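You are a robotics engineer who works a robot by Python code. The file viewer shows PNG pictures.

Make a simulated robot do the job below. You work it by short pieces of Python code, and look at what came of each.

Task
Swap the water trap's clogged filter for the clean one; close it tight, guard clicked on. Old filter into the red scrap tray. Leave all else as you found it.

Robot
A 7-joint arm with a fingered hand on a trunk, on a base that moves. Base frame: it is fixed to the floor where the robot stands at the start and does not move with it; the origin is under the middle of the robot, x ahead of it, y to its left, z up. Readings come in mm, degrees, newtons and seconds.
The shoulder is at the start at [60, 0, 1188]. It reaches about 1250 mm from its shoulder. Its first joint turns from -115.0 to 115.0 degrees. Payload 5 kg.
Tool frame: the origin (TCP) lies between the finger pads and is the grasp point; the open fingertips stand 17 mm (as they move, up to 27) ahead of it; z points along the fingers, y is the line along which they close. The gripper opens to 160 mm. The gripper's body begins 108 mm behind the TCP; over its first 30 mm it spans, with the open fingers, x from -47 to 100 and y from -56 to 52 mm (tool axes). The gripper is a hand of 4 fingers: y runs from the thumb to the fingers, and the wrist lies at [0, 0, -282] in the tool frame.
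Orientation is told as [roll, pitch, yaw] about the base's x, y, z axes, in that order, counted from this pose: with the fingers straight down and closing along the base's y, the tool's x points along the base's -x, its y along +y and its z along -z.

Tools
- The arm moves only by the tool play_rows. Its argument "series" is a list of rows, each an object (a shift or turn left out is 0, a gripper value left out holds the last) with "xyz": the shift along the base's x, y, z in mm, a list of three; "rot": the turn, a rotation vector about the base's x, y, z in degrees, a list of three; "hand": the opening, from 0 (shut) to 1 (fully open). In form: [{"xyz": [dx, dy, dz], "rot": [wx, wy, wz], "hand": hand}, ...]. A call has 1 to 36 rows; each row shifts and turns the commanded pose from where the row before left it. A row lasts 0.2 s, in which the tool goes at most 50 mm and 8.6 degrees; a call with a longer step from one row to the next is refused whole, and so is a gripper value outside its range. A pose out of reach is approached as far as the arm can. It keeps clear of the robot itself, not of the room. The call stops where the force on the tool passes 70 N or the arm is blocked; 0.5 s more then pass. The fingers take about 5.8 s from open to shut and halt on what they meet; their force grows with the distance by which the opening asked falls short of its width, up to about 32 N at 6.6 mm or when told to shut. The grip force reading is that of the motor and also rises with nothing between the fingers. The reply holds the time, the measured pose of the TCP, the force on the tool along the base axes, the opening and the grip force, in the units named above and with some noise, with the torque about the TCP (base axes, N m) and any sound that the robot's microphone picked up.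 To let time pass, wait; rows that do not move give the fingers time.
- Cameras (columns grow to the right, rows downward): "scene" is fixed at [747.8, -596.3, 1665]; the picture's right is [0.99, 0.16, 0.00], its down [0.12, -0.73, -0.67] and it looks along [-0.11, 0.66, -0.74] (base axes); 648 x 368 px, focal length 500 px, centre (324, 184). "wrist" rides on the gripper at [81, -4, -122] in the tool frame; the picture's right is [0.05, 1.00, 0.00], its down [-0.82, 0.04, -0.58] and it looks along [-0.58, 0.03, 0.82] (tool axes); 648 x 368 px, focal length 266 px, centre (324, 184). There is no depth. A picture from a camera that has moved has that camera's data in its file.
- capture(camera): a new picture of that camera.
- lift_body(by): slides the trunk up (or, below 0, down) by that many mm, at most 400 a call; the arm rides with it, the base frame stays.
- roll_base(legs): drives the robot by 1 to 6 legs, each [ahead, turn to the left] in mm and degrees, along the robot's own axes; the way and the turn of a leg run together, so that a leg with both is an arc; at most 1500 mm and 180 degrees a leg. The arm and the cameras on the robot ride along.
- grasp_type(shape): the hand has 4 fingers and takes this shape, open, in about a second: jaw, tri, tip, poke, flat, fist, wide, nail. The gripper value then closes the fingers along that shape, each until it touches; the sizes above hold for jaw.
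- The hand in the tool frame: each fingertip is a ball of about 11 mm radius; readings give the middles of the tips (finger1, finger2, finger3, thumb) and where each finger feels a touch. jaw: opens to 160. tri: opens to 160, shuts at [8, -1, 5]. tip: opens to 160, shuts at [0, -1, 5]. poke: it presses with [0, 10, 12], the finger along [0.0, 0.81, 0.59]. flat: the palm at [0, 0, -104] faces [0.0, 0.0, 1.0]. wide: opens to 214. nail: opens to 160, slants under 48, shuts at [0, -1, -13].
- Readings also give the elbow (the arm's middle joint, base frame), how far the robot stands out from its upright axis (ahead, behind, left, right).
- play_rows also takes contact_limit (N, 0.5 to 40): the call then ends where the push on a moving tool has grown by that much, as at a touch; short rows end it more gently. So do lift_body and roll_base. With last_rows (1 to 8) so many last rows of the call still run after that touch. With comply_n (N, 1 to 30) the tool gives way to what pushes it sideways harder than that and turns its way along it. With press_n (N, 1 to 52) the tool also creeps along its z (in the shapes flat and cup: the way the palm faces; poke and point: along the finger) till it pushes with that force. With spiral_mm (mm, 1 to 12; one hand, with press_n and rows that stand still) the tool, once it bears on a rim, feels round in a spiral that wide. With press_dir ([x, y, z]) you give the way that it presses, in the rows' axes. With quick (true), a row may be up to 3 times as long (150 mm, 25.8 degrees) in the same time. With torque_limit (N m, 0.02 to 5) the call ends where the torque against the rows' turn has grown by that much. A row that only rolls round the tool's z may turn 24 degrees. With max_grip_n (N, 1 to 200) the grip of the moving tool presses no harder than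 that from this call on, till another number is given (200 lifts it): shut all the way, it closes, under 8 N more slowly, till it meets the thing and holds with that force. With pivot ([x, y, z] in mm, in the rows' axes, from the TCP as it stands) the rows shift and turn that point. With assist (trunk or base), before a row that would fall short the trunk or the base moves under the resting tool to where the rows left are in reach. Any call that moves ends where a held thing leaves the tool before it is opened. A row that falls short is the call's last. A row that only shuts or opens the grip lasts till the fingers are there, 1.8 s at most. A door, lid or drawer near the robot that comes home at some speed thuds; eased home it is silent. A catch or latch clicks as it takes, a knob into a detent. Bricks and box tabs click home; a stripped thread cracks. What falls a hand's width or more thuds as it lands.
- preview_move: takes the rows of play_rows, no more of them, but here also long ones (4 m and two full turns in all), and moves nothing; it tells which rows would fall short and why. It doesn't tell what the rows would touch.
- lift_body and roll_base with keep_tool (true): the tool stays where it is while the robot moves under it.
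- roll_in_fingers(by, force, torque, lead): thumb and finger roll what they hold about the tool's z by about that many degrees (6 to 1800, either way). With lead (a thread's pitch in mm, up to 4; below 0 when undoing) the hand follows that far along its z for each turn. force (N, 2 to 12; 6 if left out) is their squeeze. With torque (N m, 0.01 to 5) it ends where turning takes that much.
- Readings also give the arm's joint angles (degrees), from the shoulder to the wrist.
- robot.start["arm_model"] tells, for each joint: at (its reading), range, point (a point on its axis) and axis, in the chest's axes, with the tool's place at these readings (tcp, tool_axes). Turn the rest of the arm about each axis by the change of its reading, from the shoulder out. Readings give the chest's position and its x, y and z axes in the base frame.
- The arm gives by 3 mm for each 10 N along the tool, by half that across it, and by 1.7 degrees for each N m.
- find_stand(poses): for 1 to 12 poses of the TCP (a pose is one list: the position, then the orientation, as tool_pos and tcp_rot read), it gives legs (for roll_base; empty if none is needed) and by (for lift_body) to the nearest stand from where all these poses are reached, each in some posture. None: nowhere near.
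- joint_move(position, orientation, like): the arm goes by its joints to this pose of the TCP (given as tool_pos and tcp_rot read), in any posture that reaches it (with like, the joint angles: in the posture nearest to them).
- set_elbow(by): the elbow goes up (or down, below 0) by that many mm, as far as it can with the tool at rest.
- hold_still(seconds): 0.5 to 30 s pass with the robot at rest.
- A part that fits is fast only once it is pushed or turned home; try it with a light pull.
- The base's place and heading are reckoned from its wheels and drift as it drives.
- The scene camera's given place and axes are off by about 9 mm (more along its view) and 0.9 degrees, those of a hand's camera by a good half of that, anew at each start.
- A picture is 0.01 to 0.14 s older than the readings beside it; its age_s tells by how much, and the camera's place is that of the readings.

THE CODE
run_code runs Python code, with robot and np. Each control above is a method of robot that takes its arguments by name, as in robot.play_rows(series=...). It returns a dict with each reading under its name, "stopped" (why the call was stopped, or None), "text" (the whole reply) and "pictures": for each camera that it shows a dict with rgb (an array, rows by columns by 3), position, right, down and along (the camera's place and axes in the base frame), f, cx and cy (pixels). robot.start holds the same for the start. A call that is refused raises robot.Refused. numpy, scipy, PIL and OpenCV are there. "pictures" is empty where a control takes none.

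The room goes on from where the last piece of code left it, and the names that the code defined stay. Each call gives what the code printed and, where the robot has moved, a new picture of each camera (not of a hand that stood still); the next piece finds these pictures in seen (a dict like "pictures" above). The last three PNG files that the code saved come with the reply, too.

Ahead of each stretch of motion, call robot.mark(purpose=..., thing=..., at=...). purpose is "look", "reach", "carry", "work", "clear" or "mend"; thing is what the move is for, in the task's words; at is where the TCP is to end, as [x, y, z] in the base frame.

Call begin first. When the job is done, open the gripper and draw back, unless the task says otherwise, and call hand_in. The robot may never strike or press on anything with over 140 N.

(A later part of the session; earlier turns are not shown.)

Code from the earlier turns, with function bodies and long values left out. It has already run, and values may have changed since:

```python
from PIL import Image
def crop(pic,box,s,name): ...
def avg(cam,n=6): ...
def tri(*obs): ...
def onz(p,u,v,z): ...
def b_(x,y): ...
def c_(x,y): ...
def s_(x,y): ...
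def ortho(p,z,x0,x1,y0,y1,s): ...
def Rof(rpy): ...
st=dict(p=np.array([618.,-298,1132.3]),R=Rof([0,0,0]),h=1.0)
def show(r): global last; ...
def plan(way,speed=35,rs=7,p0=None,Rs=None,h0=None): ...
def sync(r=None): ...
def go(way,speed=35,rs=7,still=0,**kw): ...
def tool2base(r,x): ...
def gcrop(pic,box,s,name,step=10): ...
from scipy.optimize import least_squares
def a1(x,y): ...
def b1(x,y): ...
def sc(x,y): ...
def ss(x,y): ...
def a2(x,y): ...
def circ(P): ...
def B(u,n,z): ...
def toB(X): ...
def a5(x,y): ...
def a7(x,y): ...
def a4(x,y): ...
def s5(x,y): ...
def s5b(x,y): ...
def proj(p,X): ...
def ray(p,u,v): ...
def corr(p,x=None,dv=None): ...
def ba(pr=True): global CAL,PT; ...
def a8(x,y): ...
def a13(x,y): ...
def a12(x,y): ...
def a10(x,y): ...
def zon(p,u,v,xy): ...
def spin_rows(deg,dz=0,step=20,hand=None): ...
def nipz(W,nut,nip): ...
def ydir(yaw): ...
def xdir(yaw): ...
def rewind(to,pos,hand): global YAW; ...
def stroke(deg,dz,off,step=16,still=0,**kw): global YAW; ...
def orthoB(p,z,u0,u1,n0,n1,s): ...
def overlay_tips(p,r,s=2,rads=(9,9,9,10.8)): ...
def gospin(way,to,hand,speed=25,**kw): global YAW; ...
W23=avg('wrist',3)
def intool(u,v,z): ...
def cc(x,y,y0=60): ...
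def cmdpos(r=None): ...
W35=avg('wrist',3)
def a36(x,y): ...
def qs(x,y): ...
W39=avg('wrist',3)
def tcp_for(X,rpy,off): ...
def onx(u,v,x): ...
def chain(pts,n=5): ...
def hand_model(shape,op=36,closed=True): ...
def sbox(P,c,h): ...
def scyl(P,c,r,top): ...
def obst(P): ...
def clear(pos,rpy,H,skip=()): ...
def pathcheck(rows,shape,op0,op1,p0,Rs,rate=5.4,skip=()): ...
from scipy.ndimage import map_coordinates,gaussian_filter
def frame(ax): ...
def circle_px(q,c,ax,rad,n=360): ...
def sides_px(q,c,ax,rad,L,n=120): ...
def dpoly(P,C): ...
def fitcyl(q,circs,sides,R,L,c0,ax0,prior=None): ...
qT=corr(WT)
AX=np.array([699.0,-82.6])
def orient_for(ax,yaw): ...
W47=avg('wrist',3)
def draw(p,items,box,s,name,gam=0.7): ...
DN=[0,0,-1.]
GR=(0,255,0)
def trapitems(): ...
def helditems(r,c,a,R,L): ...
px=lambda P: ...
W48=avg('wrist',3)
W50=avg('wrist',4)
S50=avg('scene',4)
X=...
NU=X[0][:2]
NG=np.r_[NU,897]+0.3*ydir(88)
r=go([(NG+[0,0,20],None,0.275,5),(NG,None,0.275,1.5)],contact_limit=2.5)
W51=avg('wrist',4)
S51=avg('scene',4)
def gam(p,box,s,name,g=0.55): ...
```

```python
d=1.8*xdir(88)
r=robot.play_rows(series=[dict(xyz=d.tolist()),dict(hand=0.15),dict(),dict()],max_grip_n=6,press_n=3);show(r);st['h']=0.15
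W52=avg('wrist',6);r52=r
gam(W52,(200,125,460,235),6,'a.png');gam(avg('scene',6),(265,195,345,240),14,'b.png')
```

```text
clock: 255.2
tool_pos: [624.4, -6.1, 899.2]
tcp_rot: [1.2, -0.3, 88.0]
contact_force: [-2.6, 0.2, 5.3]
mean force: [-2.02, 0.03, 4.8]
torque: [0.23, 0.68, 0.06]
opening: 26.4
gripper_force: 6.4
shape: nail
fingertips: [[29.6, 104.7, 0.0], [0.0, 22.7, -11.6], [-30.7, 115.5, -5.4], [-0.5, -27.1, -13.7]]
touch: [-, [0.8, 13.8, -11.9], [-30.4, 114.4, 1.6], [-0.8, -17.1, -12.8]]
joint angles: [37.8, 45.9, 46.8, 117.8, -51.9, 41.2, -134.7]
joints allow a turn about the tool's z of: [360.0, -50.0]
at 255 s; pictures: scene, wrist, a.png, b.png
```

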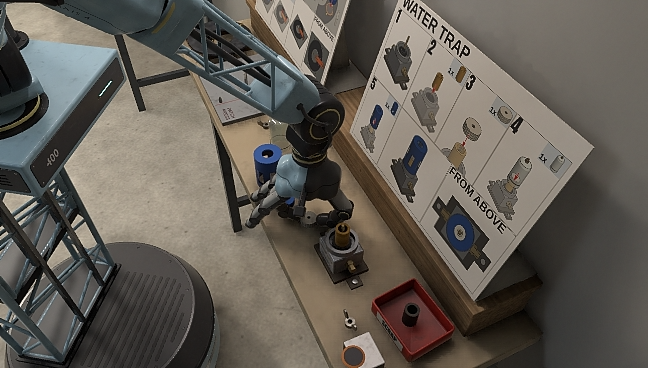

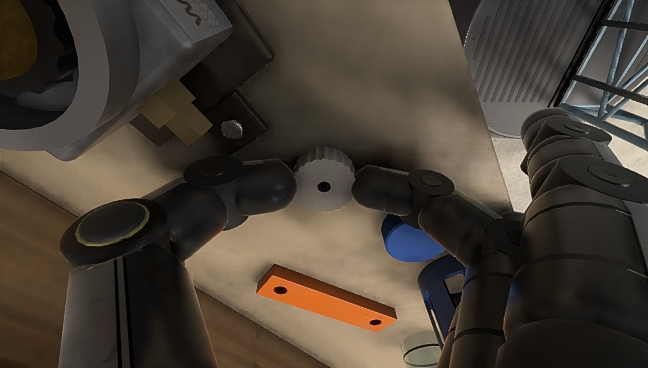

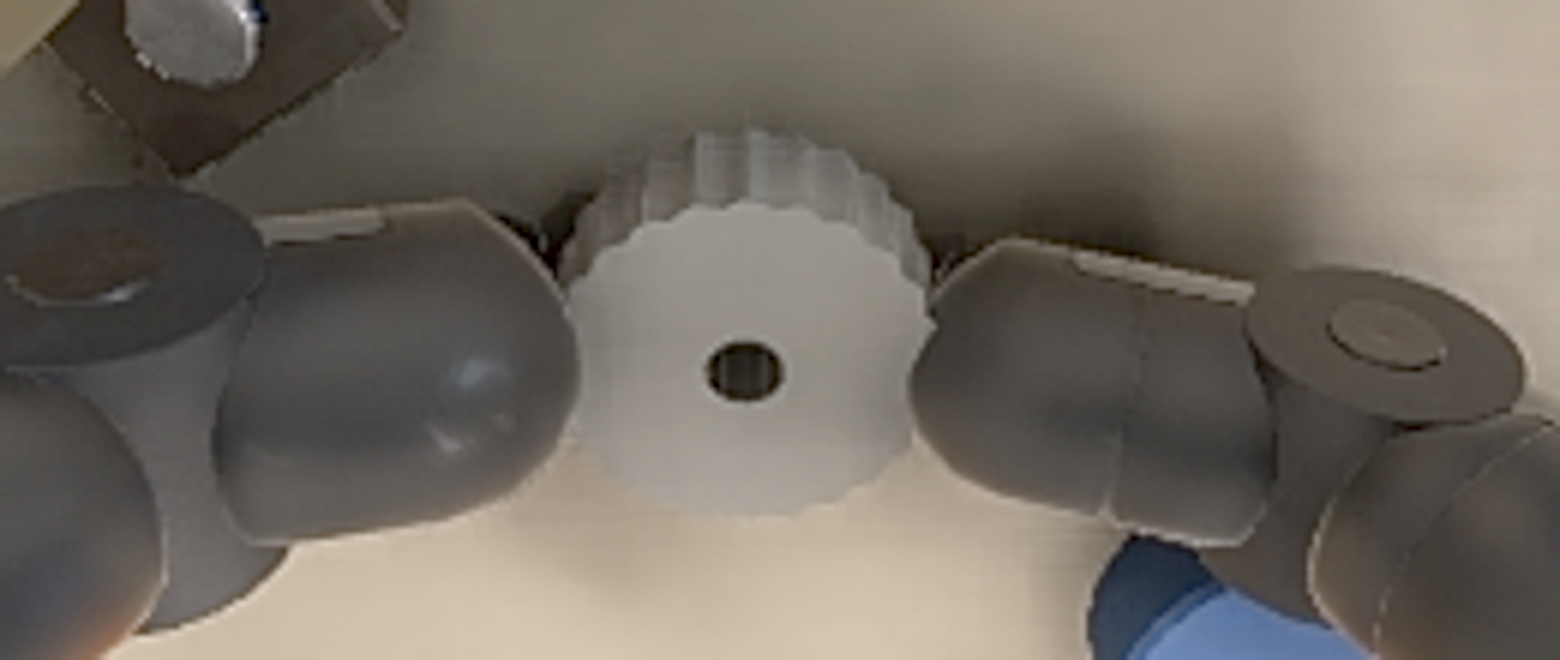

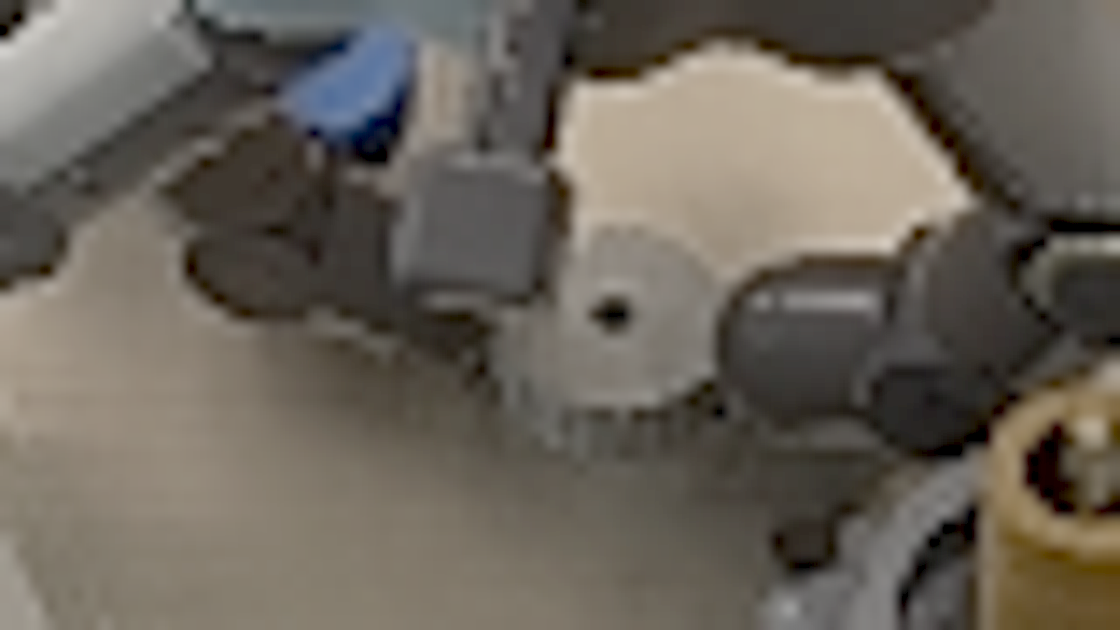

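```python
robot.mark(purpose="carry",thing="filter's nut",at=[*AX,996])
r=robot.play_rows(series=[dict(xyz=[0,0,4]),dict(xyz=[0,0,8]),dict(xyz=[0,0,8])]);show(r)
W53=avg('wrist',6);r53=r
gam(W53,(200,125,460,235),6,'a.png');gam(avg('scene',6),(265,190,345,235),14,'b.png');gam(W53,(284,140,364,220),12,'c.png')
print(robot.preview_move(series=[dict()])['text'])
```

```text
clock: 256.3
tool_pos: [626.1, -6.1, 917.3]
tcp_rot: [0.2, 0.0, 88.0]
contact_force: [-0.5, 0.1, -0.2]
torque: [0.01, 0.0, 0.0]
opening: 25.8
gripper_force: 6.2
shape: nail
fingertips: [[30.1, 96.6, 4.3], [0.0, 22.7, -11.6], [-29.5, 106.2, -0.1], [-0.5, -27.1, -13.7]]
touch: [-, [1.3, 12.9, -11.8], -, [-1.0, -17.4, -12.9]]
joint angles: [38.6, 43.8, 47.9, 118.5, -51.1, 41.3, -135.0]
joints allow a turn about the tool's z of: [360.0, -50.0]
every row is in reach
fingertips at the last pose, as now bent (base frame): [[528.0, -34.0, 914.0], [603.0, -6.0, 930.0], [521.0, 27.0, 918.0], [653.0, -8.0, 932.0]]
at 256 s; pictures: scene, wrist, a.png, b.png, c.png
```

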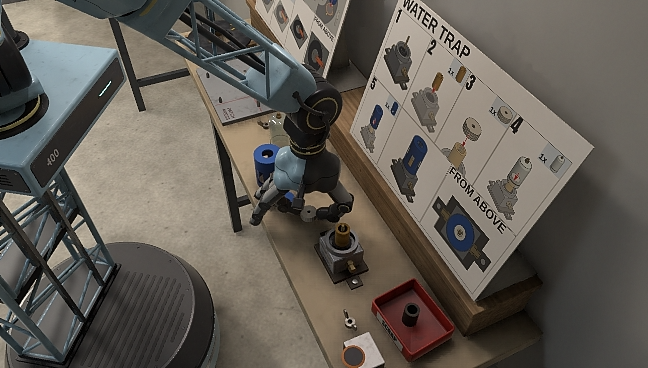

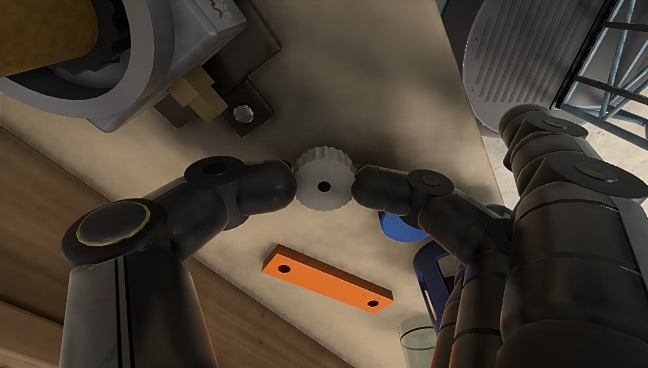

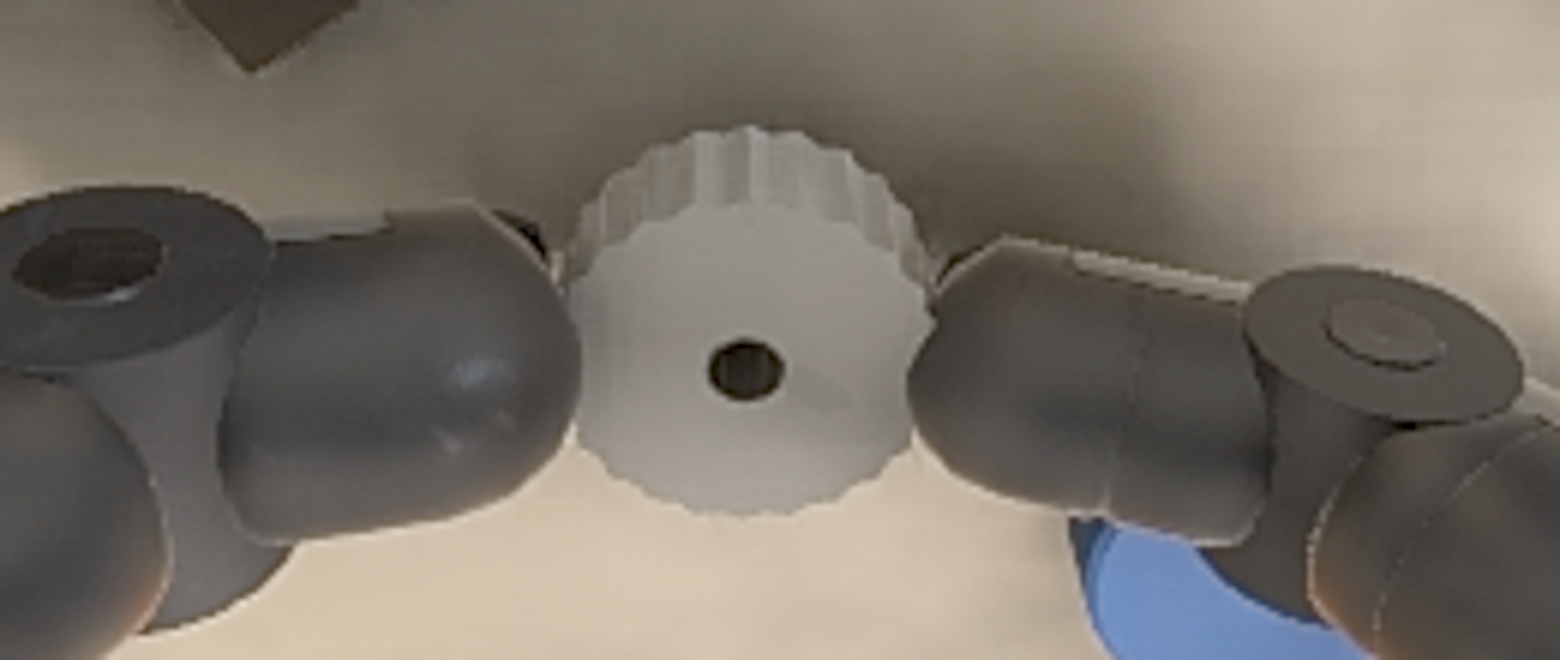

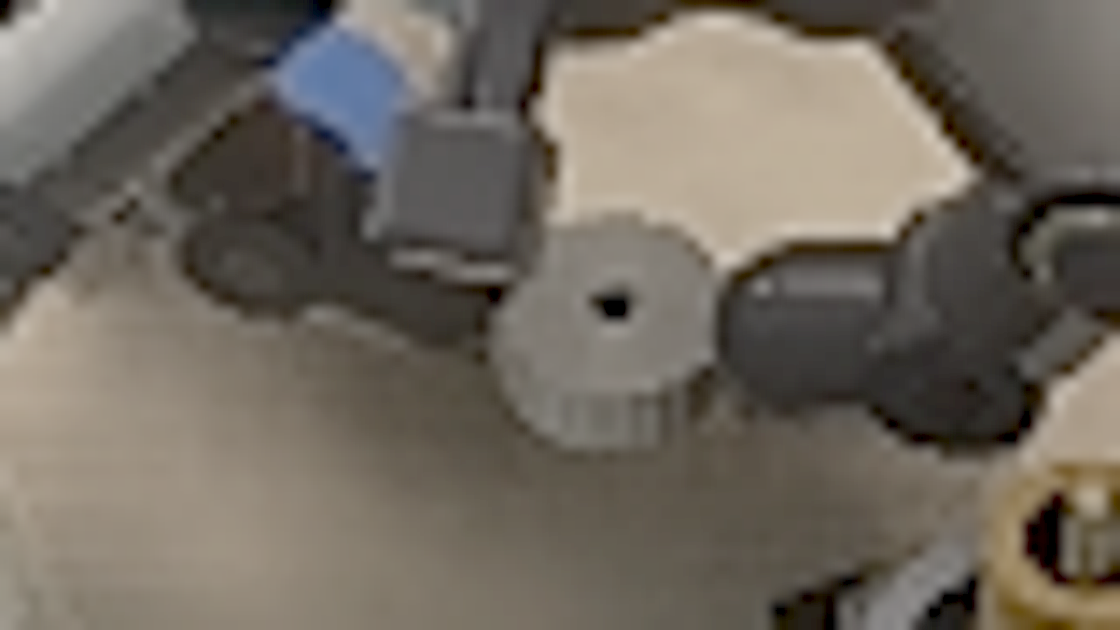

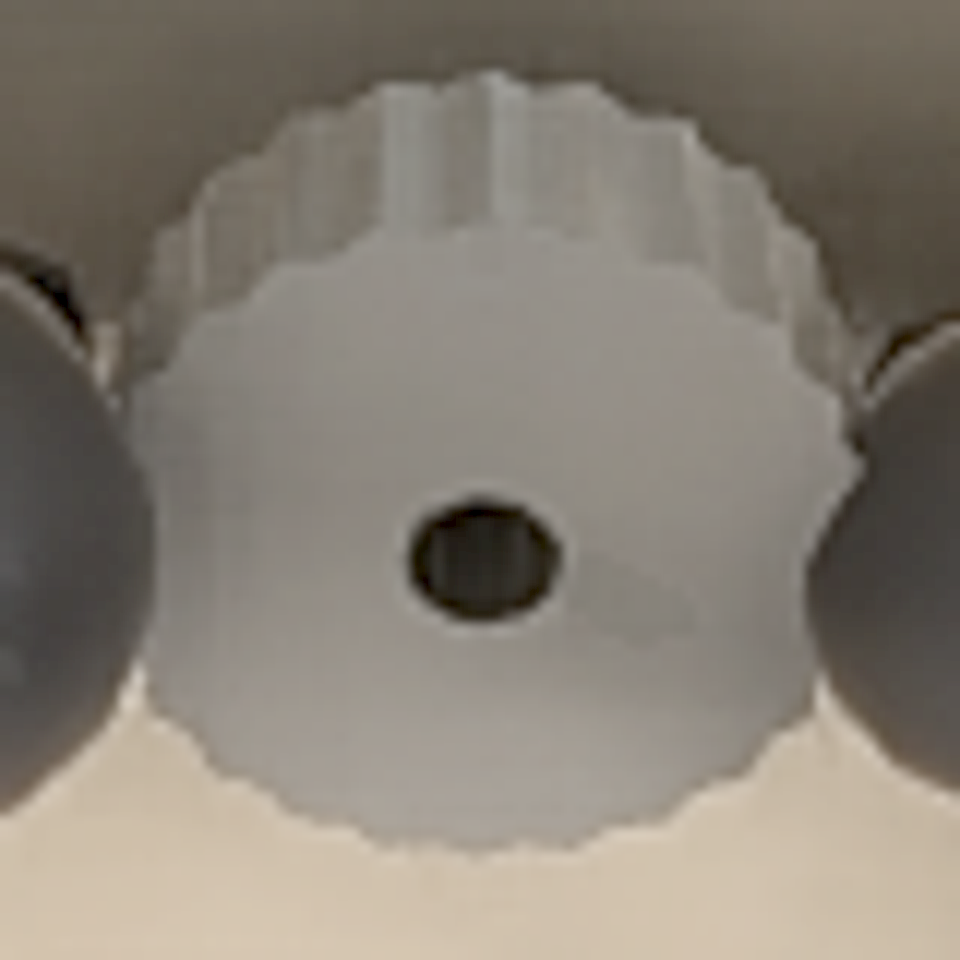

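```python
def fitnut(hole,near_top,far_top,near_bot,zc,RN=16.4,extra=None):
    def f(x):
        c=x[:3];ax=np.array([x[3],x[4],1.]);a,b,ax=frame(ax);res=[]
        res+=list(proj(qT,c)-hole)
        e=a*np.cos(x[5])+b*np.sin(x[5])
        res+=list(proj(qT,c+RN*e)-near_top)+list(proj(qT,c+RN*e+12*ax)-near_bot)+[proj(qT,c-RN*e)[1]-far_top,(c[2]-zc)/3]
        return res
    s=least_squares(f,[0,0,zc,0,0,0]);return s.x[:3].round(2),np.degrees(np.arctan(s.x[3:5])).round(1),np.round(s.fun,2)
p5=lambda x,y:np.array([230+x/5,100+y/5]);p12=lambda x,y:np.array([284+x/12,140+y/12])
gam(W51,(284,140,364,220),12,'a.png')
print(fitnut(p5(481,415),p5(484,270),p5(0,540)[1],p5(487,210),-12.8))
print(fitnut(p12(484,563),p12(493,224),p12(0,856)[1],p12(492,72),-13.5))
```

```text
(array([  1.89,   0.31, -13.29]), array([0.2, 2.3]), array([ 0.  , -0.07, -0.  , -0.01, -0.  ,  0.12, -0.05, -0.16]))
(array([ -0.05,  -0.52, -14.02]), array([0.9, 0.3]), array([ 0.  , -0.04, -0.  , -0.05, -0.  ,  0.14, -0.08, -0.17]))
at 256 s; pictures: a.png
```

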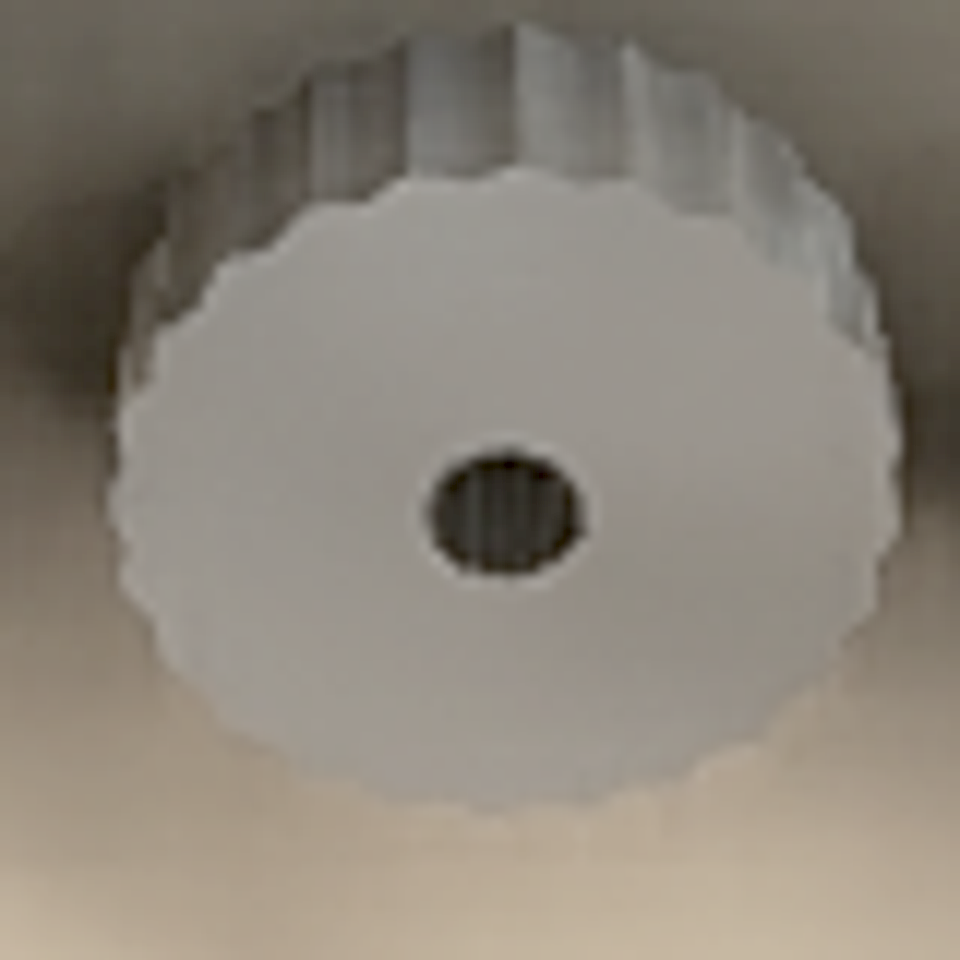

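```python
st['R']=Rof([0,0,88]);st['p']=cmdpos();print(st['p'])
nc=np.array([0.1,-0.6,-13.8]);RN=(0,0,88)
NI=tcp_for([*AX,1008.5],RN,nc);print(NI)
r=go([(st['p']+[0,0,55],None,0.15),(B(80,-14,1012),None,0.15),(B(35,-6,1026),None,0.15),(NI+[0,0,28],None,0.15,10),(NI+[0,0,13],None,0.15,5)],speed=16)
W54=avg('wrist',6);S54=avg('scene',8);r54=r
it=[([*AX,961.5],DN,29,GR),([*AX,992.6],DN,12.5,GR),([*AX,957],DN,12.5,GR),(PT['boltR'],DN,4.2,GR)]
draw(W54,it,(240,30,420,220),6,'a.png');draw(S54,it+helditems(r,nc,np.array([0,0,1.]),16.4,12),(310,195,380,265),14,'b.png')
print(tool2base(r,nc))
```

```text
[625.82065751  -6.95603027 918.225     ]
[698.40385545 -82.47912122 994.7       ]
clock: 260.2
tool_pos: [697.8, -84.1, 1007.5]
tcp_rot: [0.2, 0.0, 88.0]
contact_force: [0.4, 0.5, -0.1]
torque: [0.05, 0.02, -0.04]
opening: 25.8
gripper_force: 5.8
shape: nail
fingertips: [[30.1, 96.6, 4.3], [0.0, 22.7, -11.6], [-29.5, 106.2, -0.1], [-0.5, -27.1, -13.7]]
touch: [-, [0.9, 13.8, -12.6], -, [-1.3, -17.6, -12.7]]
joint angles: [46.0, 43.5, 53.6, 105.2, -42.9, 54.4, -150.9]
joints allow a turn about the tool's z of: [360.0, -40.0]
[ 698.44428254  -84.2225598  1021.29782153]
at 260 s; pictures: scene, wrist, a.png, b.png
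```

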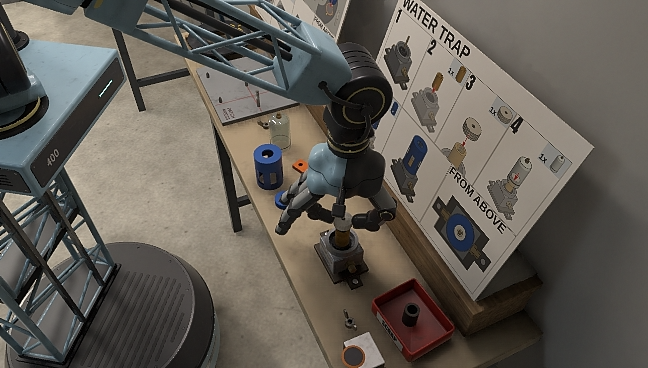

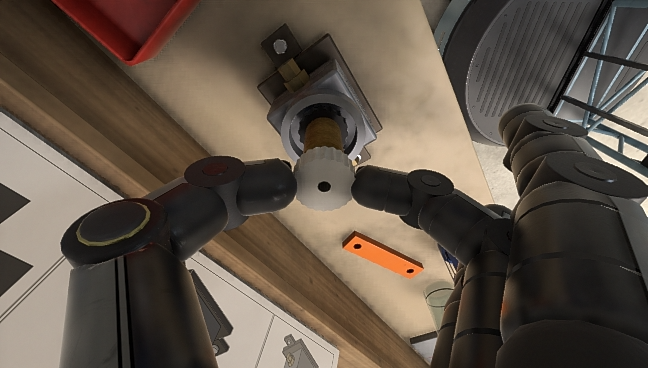

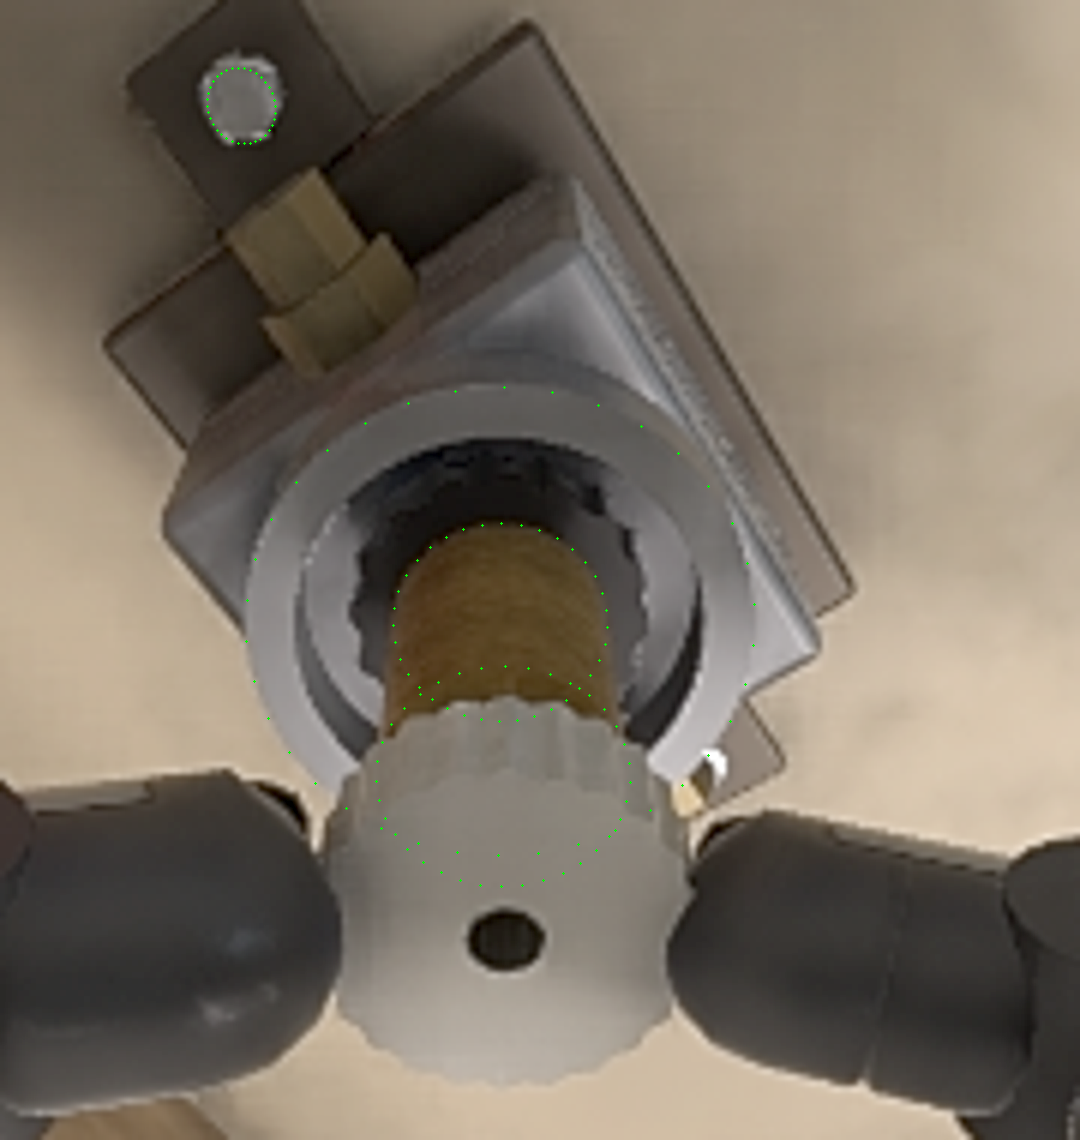

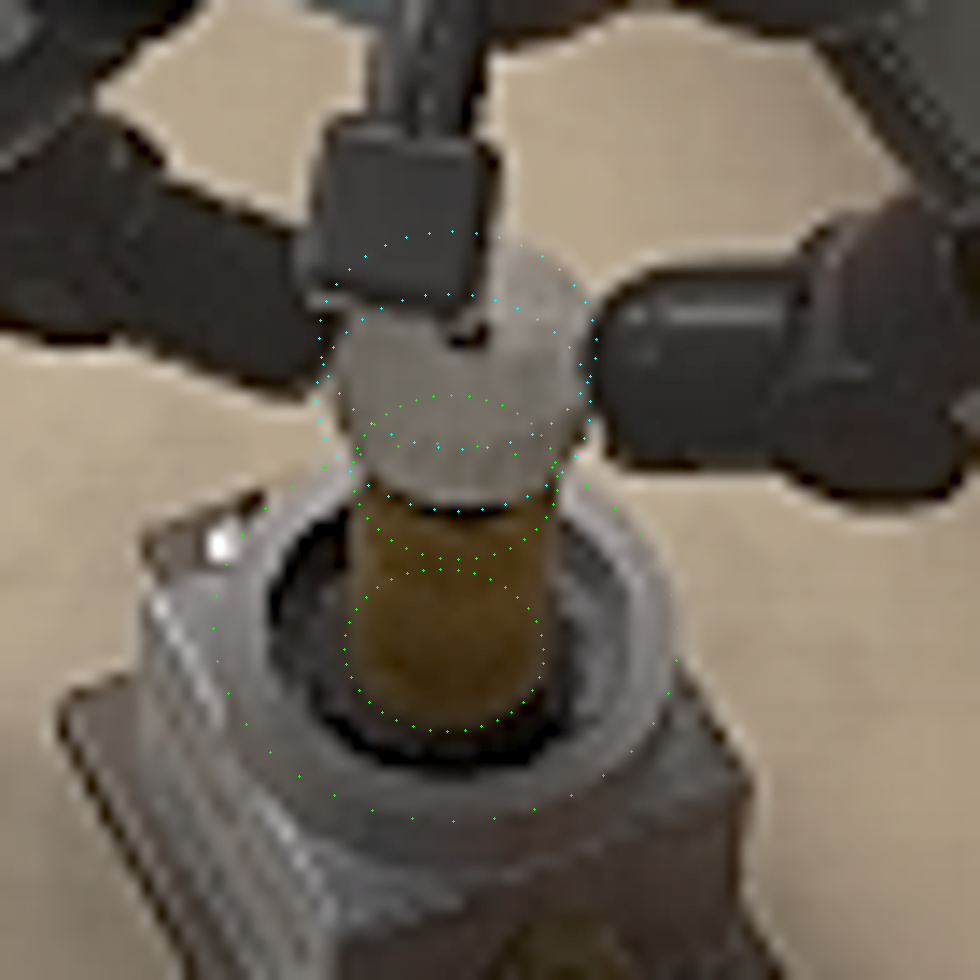

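```python
def pic_pose(W):
    a=corr(W);b=qT;Ma=np.stack([a['right'],a['down'],a['along']],1);Mb=np.stack([b['right'],b['down'],b['along']],1)
    T=Ma@Mb.T;return a['position']-T@b['position'],T
p,T=pic_pose(W54);print(p,p+T@nc,p+T@(nc+[0,0,12]))
px=lambda P:np.array([(240+x/6,30+y/6) for x,y in P])
E=[onz(corr(W54),u,v,961.5) for u,v in px([(295,620),(322,518),(400,457),(500,437),(600,460),(680,535),(704,620),(680,718),(325,722)])];print(circ(E))
E=[onz(corr(W54),u,v,961.5) for u,v in px([(245,620),(270,520),(360,420),(500,381),(640,423),(730,520),(755,620),(745,690),(290,755)])];print(circ(E))
px=lambda P:np.array([(200+x/4,60+y/4) for x,y in P])
E=[onz(corr(W23),u,v,961.5) for u,v in px([(355,290),(375,225),(430,180),(495,168),(560,183),(612,228),(632,295),(612,358),(378,358)])];print('ref',circ(E),onz(corr(W23),*cc(496,441),1004.7))
```

```text
[ 698.50269351  -84.27753603 1007.37577484] [ 699.135604    -84.37835909 1021.17429864] [ 699.10347442  -84.3965738  1009.17435548]
(array([699.2 , -83.24,  23.41]), array([-0.22,  0.55,  0.17, -0.25, -0.14, -0.1 , -0.07,  0.33, -0.26]))
(array([699.1 , -82.93,  29.09]), array([-0.1 , -0.19,  0.2 ,  0.28, -0.18, -0.24, -0.06,  0.24,  0.04]))
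ref (array([698.8 , -82.33,  23.22]), array([ 0.2 ,  0.35,  0.08, -0.25, -0.18, -0.06,  0.18,  0.11, -0.43])) [ 698.9  -82.2 1004.7]
at 260 s; pictures: none, as the robot has not moved
```

```python
def edge_circle(W,c,rad,angs,sign=None,half=2.5):
    """find a circular edge at height c[2]; returns fitted centre"""
    q=corr(W);g=gaussian_filter(W['rgb'].astype(float).mean(-1),0.5);pts=[]
    for a in np.radians(angs):
        rr=np.linspace(rad-half,rad+half,41);X=np.c_[c[0]+rr*np.cos(a),c[1]+rr*np.sin(a),np.full(41,c[2])]
        uv=proj(q,X)-0.5;v=map_coordinates(g,[uv[:,1],uv[:,0]],order=3);d=np.gradient(v);d=np.abs(d) if sign is None else d*sign
        i=d.argmax()
        if 0<i<40:pts.append(X[i,:2])
    P=np.array(pts);s=least_squares(lambda x:np.linalg.norm(P-x[:2],axis=1)-x[2],[c[0],c[1],rad],loss='soft_l1',f_scale=0.15)
    return s.x.round(2),len(P),np.median(np.abs(s.fun)).round(2)
def collar(W,yaw,lo=-125,hi=125):return edge_circle(W,[*AX,961.5],23.3,yaw+180+np.arange(lo,hi,4),sign=1)
print(collar(W54,88),collar(W23,134))
r=go([(st['p']+[0.1,1.0,-5],None,0.15)],speed=2.5)
W55=avg('wrist',6);p,T=pic_pose(W55);print(collar(W55,88),p+T@(nc+[0,0,12]))
```

```text
(array([699.15, -83.09,  23.31]), 63, np.float64(0.1)) (array([698.6 , -82.08,  23.44]), 62, np.float64(0.08))
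clock: 261.5
tool_pos: [699.2, -82.1, 1000.1]
tcp_rot: [0.2, 0.0, 88.0]
contact_force: [-0.2, 0.0, -0.6]
torque: [-0.01, 0.0, -0.04]
opening: 25.8
gripper_force: 5.4
shape: nail
fingertips: [[30.1, 96.6, 4.3], [0.0, 22.7, -11.6], [-29.5, 106.2, -0.1], [-0.5, -27.1, -13.7]]
touch: [-, [1.0, 14.3, -12.0], -, [-1.6, -16.7, -13.1]]
joint angles: [45.5, 43.8, 53.1, 105.3, -43.3, 53.9, -150.5]
joints allow a turn about the tool's z of: [360.0, -40.0]
(array([699.29, -80.87,  23.54]), 62, np.float64(0.1)) [ 699.70021742  -81.31965344 1004.06010081]
at 261 s; pictures: scene, wrist
```

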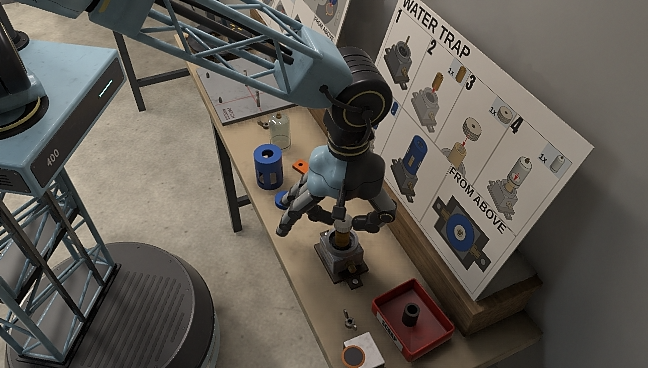

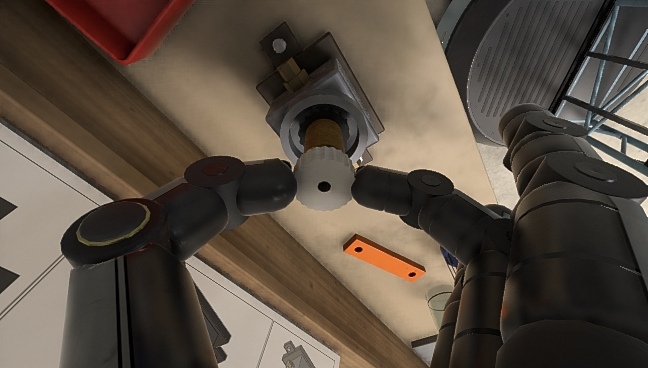

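```python
tgt=np.r_[st['p'][:2]+[-0.3,0],990]
r=go([(tgt,None,0.15)],speed=1.0,contact_limit=2)
W56=avg('wrist',6);p,T=pic_pose(W56);print(collar(W56,88),p+T@nc)
gam(W56,(284,140,364,220),12,'a.png')
```

```text
clock: 264.3
tool_pos: [698.6, -82.1, 993.4]
tcp_rot: [0.2, 0.0, 88.0]
contact_force: [-0.3, -0.3, 0.0]
torque: [0.01, -0.04, 0.01]
opening: 26.0
gripper_force: 6.1
shape: nail
fingertips: [[30.1, 96.6, 4.3], [0.0, 22.7, -11.6], [-29.5, 106.2, -0.1], [-0.5, -27.1, -13.7]]
touch: [-, [1.2, 14.4, -12.5], -, [-0.7, -16.2, -13.3]]
joint angles: [45.2, 44.3, 52.5, 105.5, -43.8, 53.2, -150.1]
joints allow a turn about the tool's z of: [360.0, -40.0]
stopped in row 12: the force on the tool changed by as much as was asked; the commanded pose now lies on the row's line, as far along as the tool got
(array([700.3, -81.2,  23.3]), 63, np.float64(0.09)) [ 700.60620517  -80.92186095 1006.39058923]
at 264 s; pictures: scene, wrist, a.png
```

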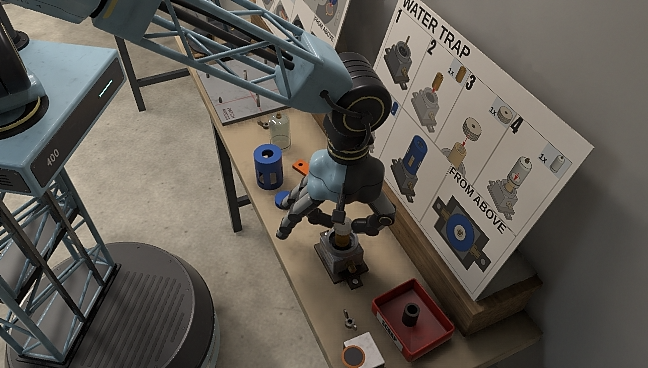

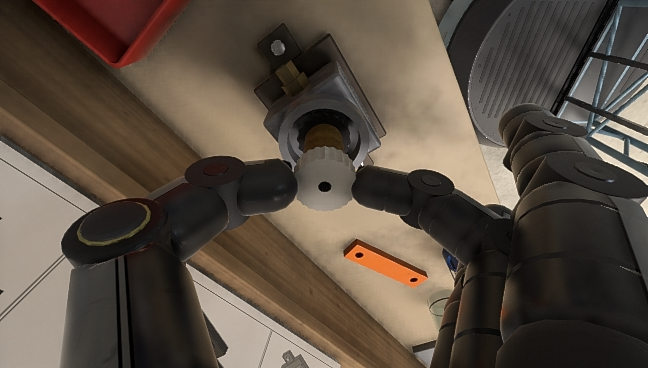

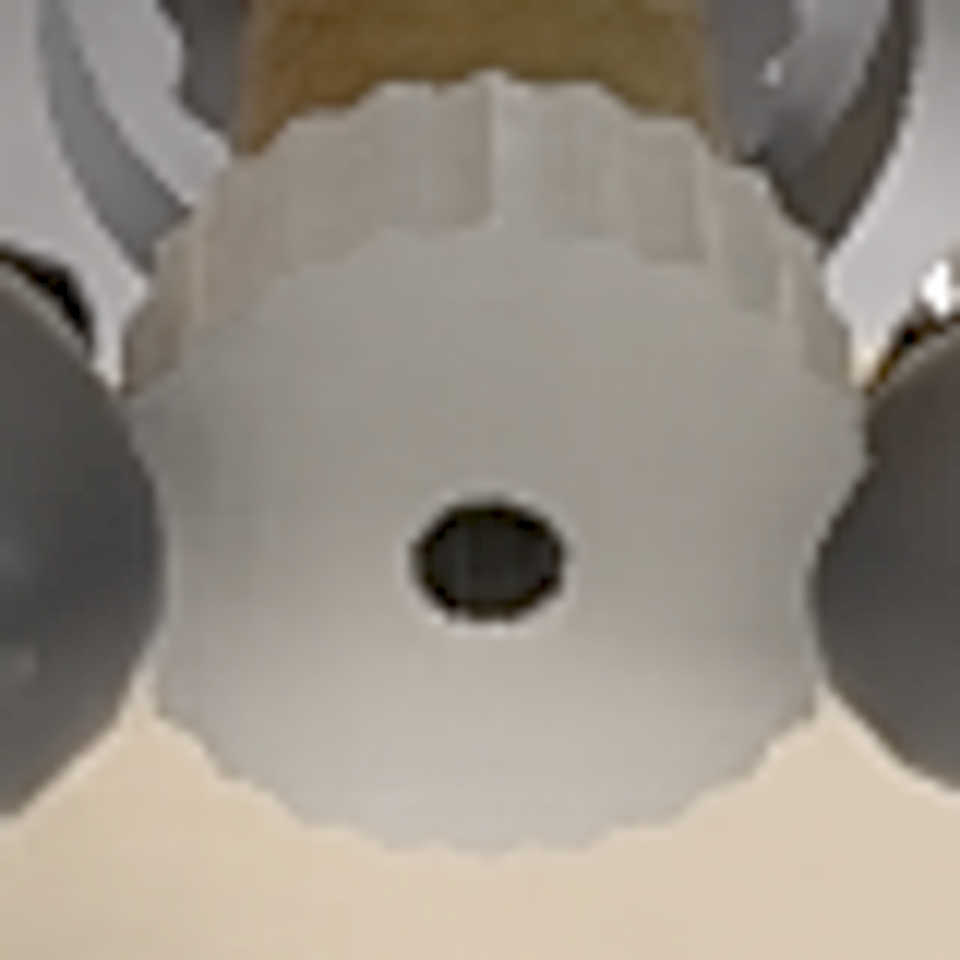

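```python
st['R']=Rof([0,0,88]);YAW=88;st['p']=np.r_[tgt[:2],cmdpos()[2]];print(st['p'])
robot.mark(purpose="work",thing="filter's nut",at=[*AX,1004])
r=stroke(-88,0,-0.5,step=6,press_n=2,torque_limit=0.15)
W57=avg('wrist',6);p,T=pic_pose(W57);print(collar(W57,0),p+T@nc)
gam(W57,(284,140,364,220),12,'a.png')
```

```text
[698.20385545 -81.47912122 993.225     ]
clock: 267.9
tool_pos: [699.2, -81.1, 991.6]
tcp_rot: [0.0, 0.0, -0.4]
contact_force: [1.3, -1.3, 1.8]
torque: [0.03, 0.0, 0.03]
opening: 25.9
gripper_force: 5.9
shape: nail
fingertips: [[30.1, 96.6, 4.3], [-0.1, 21.2, -11.2], [-29.5, 106.2, -0.1], [-0.5, -27.1, -13.7]]
touch: [-, [0.9, 14.5, -13.5], -, [-1.0, -17.1, -14.2]]
joint angles: [31.1, 36.2, 31.5, 105.6, -25.7, 45.4, -75.8]
joints allow a turn about the tool's z of: [320.0, -120.0]
(array([698.92, -82.79,  23.39]), 63, np.float64(0.05)) [ 698.61537217  -82.64449147 1006.42053334]
at 268 s; pictures: scene, wrist, a.png
```

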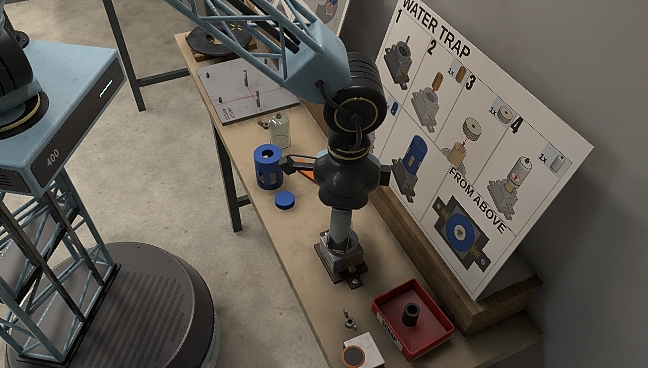

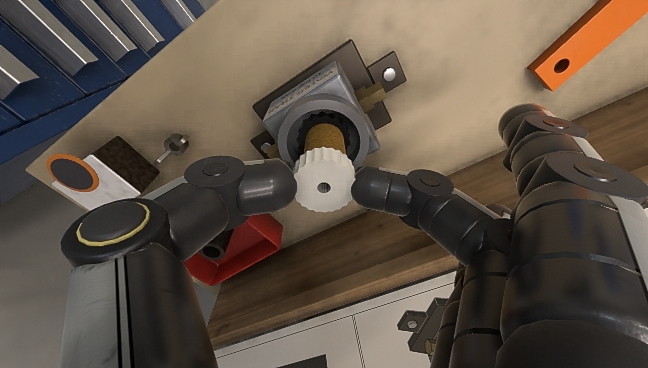

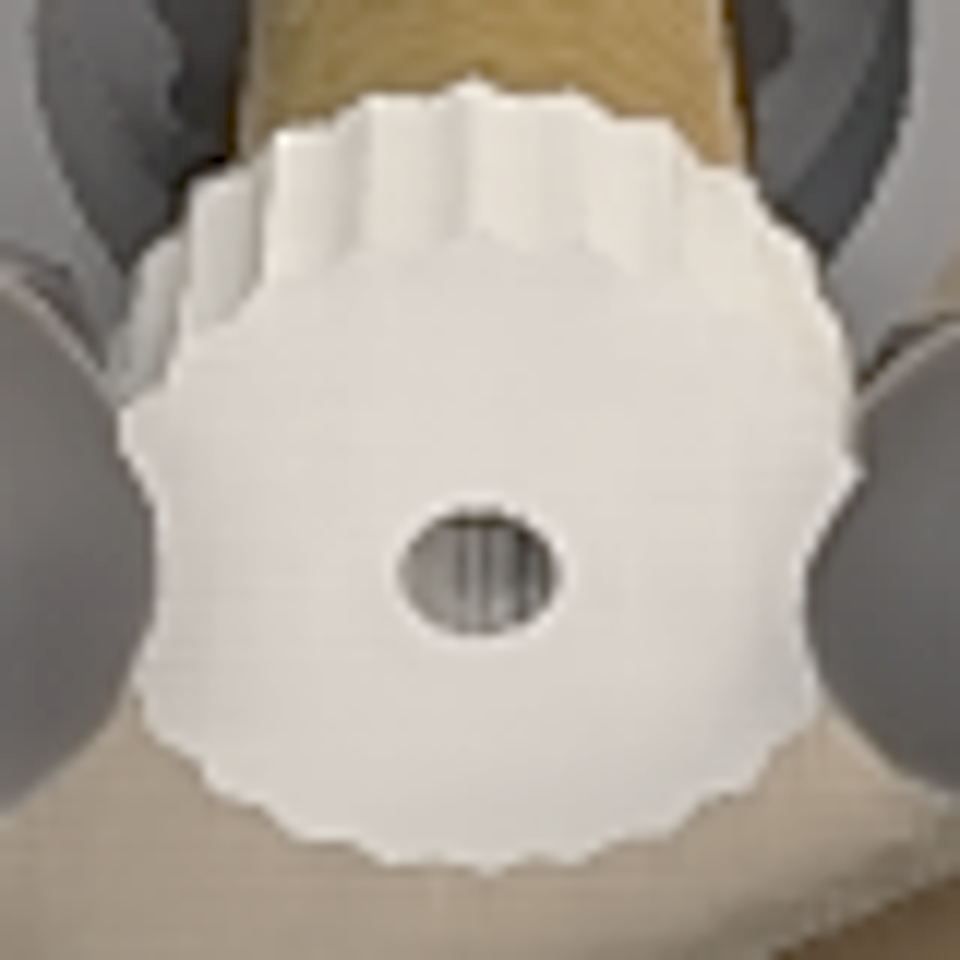

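```python
st['p'][2]=cmdpos()[2];print(st['p'],cmdpos())
r=robot.play_rows(series=[dict(hand=0.27),dict(xyz=[0,0,5]),dict(xyz=[0,0,9])]);show(r);st['p']=st['p']+[0,0,14]
r=robot.grasp_type(shape='jaw');show(r);st['h']=1
C0=np.array([699.4,-82.3])
r=go([(B(0,0,1006.5)-2*ydir(70),(0,0,70),0.28)],rs=4.5);YAW=70
W58=avg('wrist',4);S58=avg('scene',5)
gam(W58,(270,100,390,220),8,'a.png');crop(S58,(310,195,400,295),9,'b.png')
print(collar(W58,70,-80,40))
```

```text
[698.70355087 -80.99657097 992.325     ] [699.    -80.725 992.325]
clock: 270.0
tool_pos: [699.0, -81.4, 1003.8]
tcp_rot: [0.0, -0.1, 0.0]
contact_force: [-0.5, 0.2, -0.4]
torque: [0.01, 0.01, 0.0]
opening: 42.1
gripper_force: 0.0
shape: nail
fingertips: [[29.7, 121.6, -11.0], [-0.5, 32.0, -11.8], [-30.5, 122.9, -13.0], [-0.2, -34.5, -14.7]]
joint angles: [31.5, 35.1, 32.1, 105.5, -25.0, 46.4, -76.4]
joints allow a turn about the tool's z of: [320.0, -120.0]
clock: 270.9
tool_pos: [699.0, -81.3, 1004.2]
tcp_rot: [-0.1, -0.1, -0.1]
contact_force: [-0.3, -0.3, 0.1]
torque: [0.0, 0.0, 0.0]
opening: 159.5
gripper_force: 0.0
shape: jaw
fingertips: [[30.3, 89.5, 9.4], [0.3, 87.0, 7.4], [-30.2, 90.6, 6.2], [0.6, -89.7, 5.3]]
joint angles: [31.5, 35.1, 32.1, 105.4, -25.0, 46.5, -76.4]
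clock: 274.9
tool_pos: [702.5, -83.1, 1004.9]
tcp_rot: [0.1, -0.1, 69.9]
contact_force: [1.2, -0.4, 0.1]
torque: [0.0, 0.02, -0.02]
opening: 45.6
gripper_force: 0.0
shape: jaw
fingertips: [[30.3, 33.1, 5.8], [0.2, 32.9, 5.5], [-30.6, 32.5, 6.3], [0.7, -35.4, 4.0]]
joint angles: [42.2, 41.1, 47.8, 104.7, -38.2, 51.9, -136.4]
joints allow a turn about the tool's z of: [360.0, -50.0]
(array([699.53, -80.85,  23.42]), 30, np.float64(0.06))
at 275 s; pictures: scene, wrist, a.png, b.png
```

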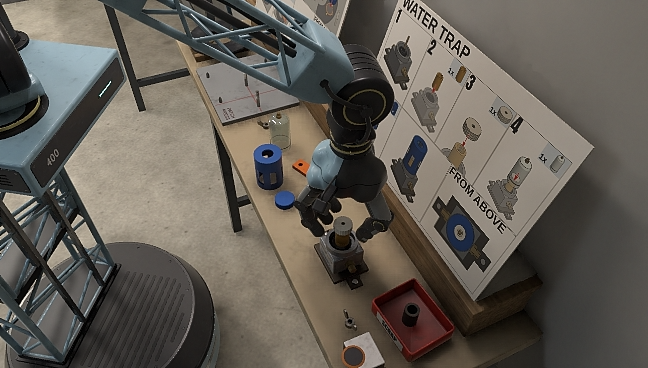

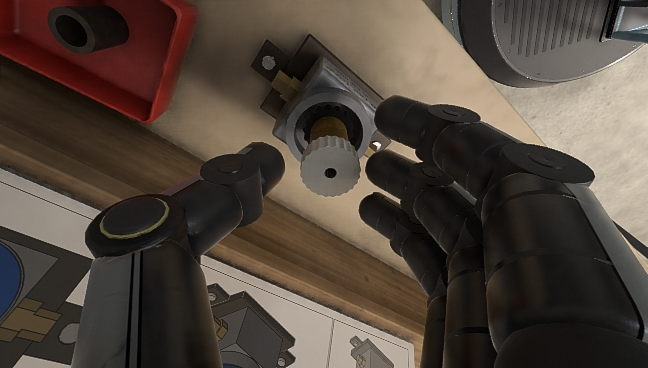

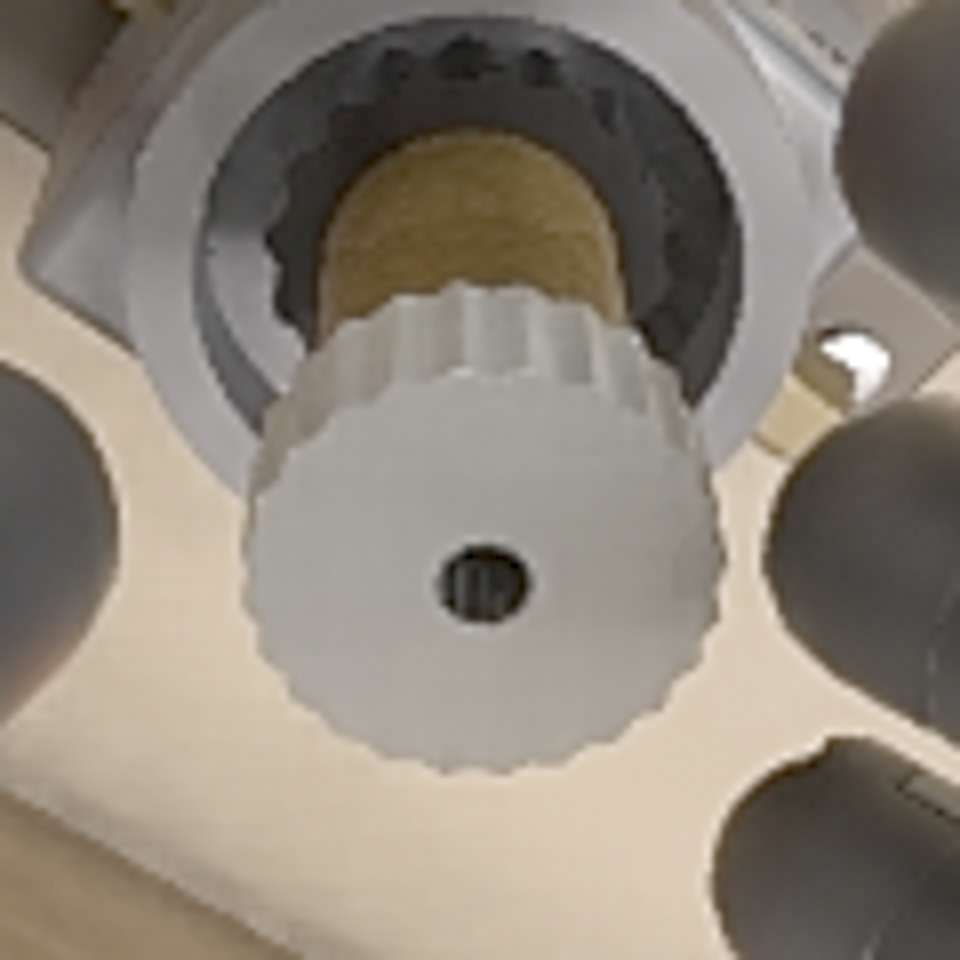

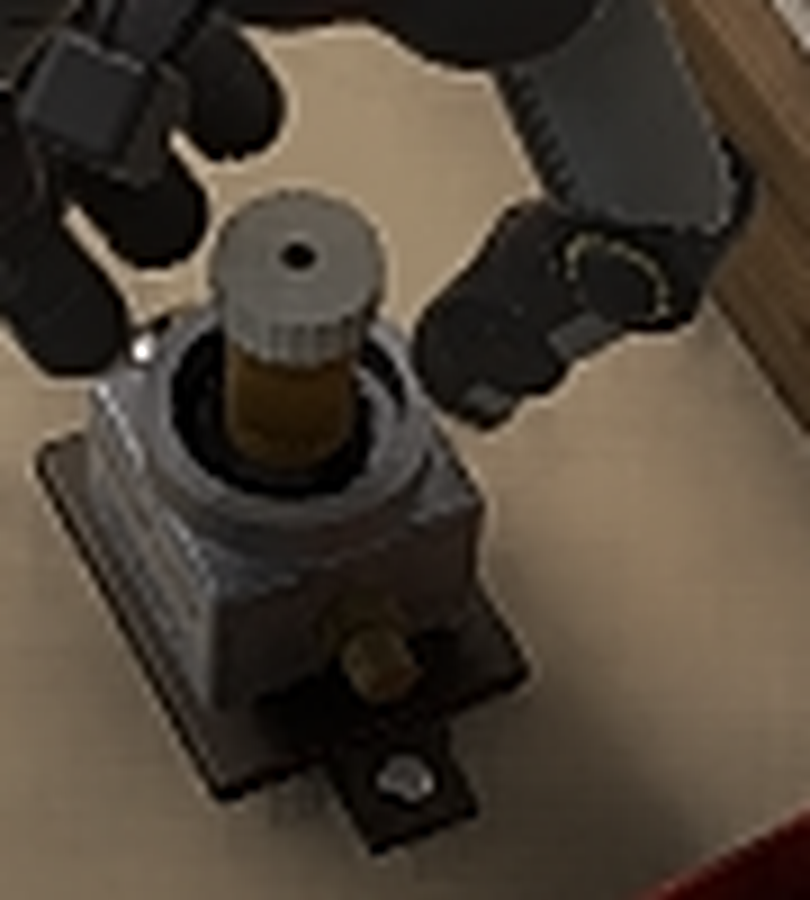

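```python
r=robot.play_rows(series=[dict(hand=0.07)],max_grip_n=14);show(r)
r=stroke(-305,-1.7,2.0,step=15,torque_limit=0.12,still=2)
W59=avg('wrist',3)
crop(W59,(295,135,365,205),12,'b.png')
```

```text
clock: 276.4
tool_pos: [703.0, -83.3, 1005.0]
tcp_rot: [0.2, 0.1, 69.7]
contact_force: [0.9, 0.0, -0.4]
mean force: [-0.16, 0.5, 0.03]
torque: [0.04, 0.02, 0.0]
opening: 26.3
gripper_force: 13.6
shape: jaw
fingertips: [[29.4, 16.8, 3.9], [-0.2, 26.4, 6.8], [-29.8, 18.0, 4.5], [-1.2, -23.0, 2.1]]
touch: [-, [-0.8, 17.9, 6.9], -, [-0.9, -12.0, 3.5]]
joint angles: [42.2, 41.1, 47.8, 104.6, -38.1, 52.1, -136.4]
joints allow a turn about the tool's z of: [360.0, -50.0]
clock: 281.4
tool_pos: [701.8, -81.3, 1003.4]
tcp_rot: [0.3, 0.0, 125.1]
contact_force: [-1.2, -0.9, 0.7]
mean force: [-2.89, -1.49, 0.39]
torque: [-0.05, 0.08, 0.01]
opening: 23.8
gripper_force: 13.9
shape: jaw
fingertips: [[29.9, 16.2, 3.9], [-0.2, 26.4, 6.8], [-30.1, 16.1, 3.8], [0.7, -22.6, 2.5]]
touch: [-, [-0.1, 18.7, 6.8], -, [0.4, -11.7, 2.5]]
joint angles: [-12.1, 34.1, -25.2, 104.7, 19.2, 45.8, 122.0]
joints allow a turn about the tool's z of: [80.0, -360.0]
at 281 s; pictures: scene, wrist, b.png
```

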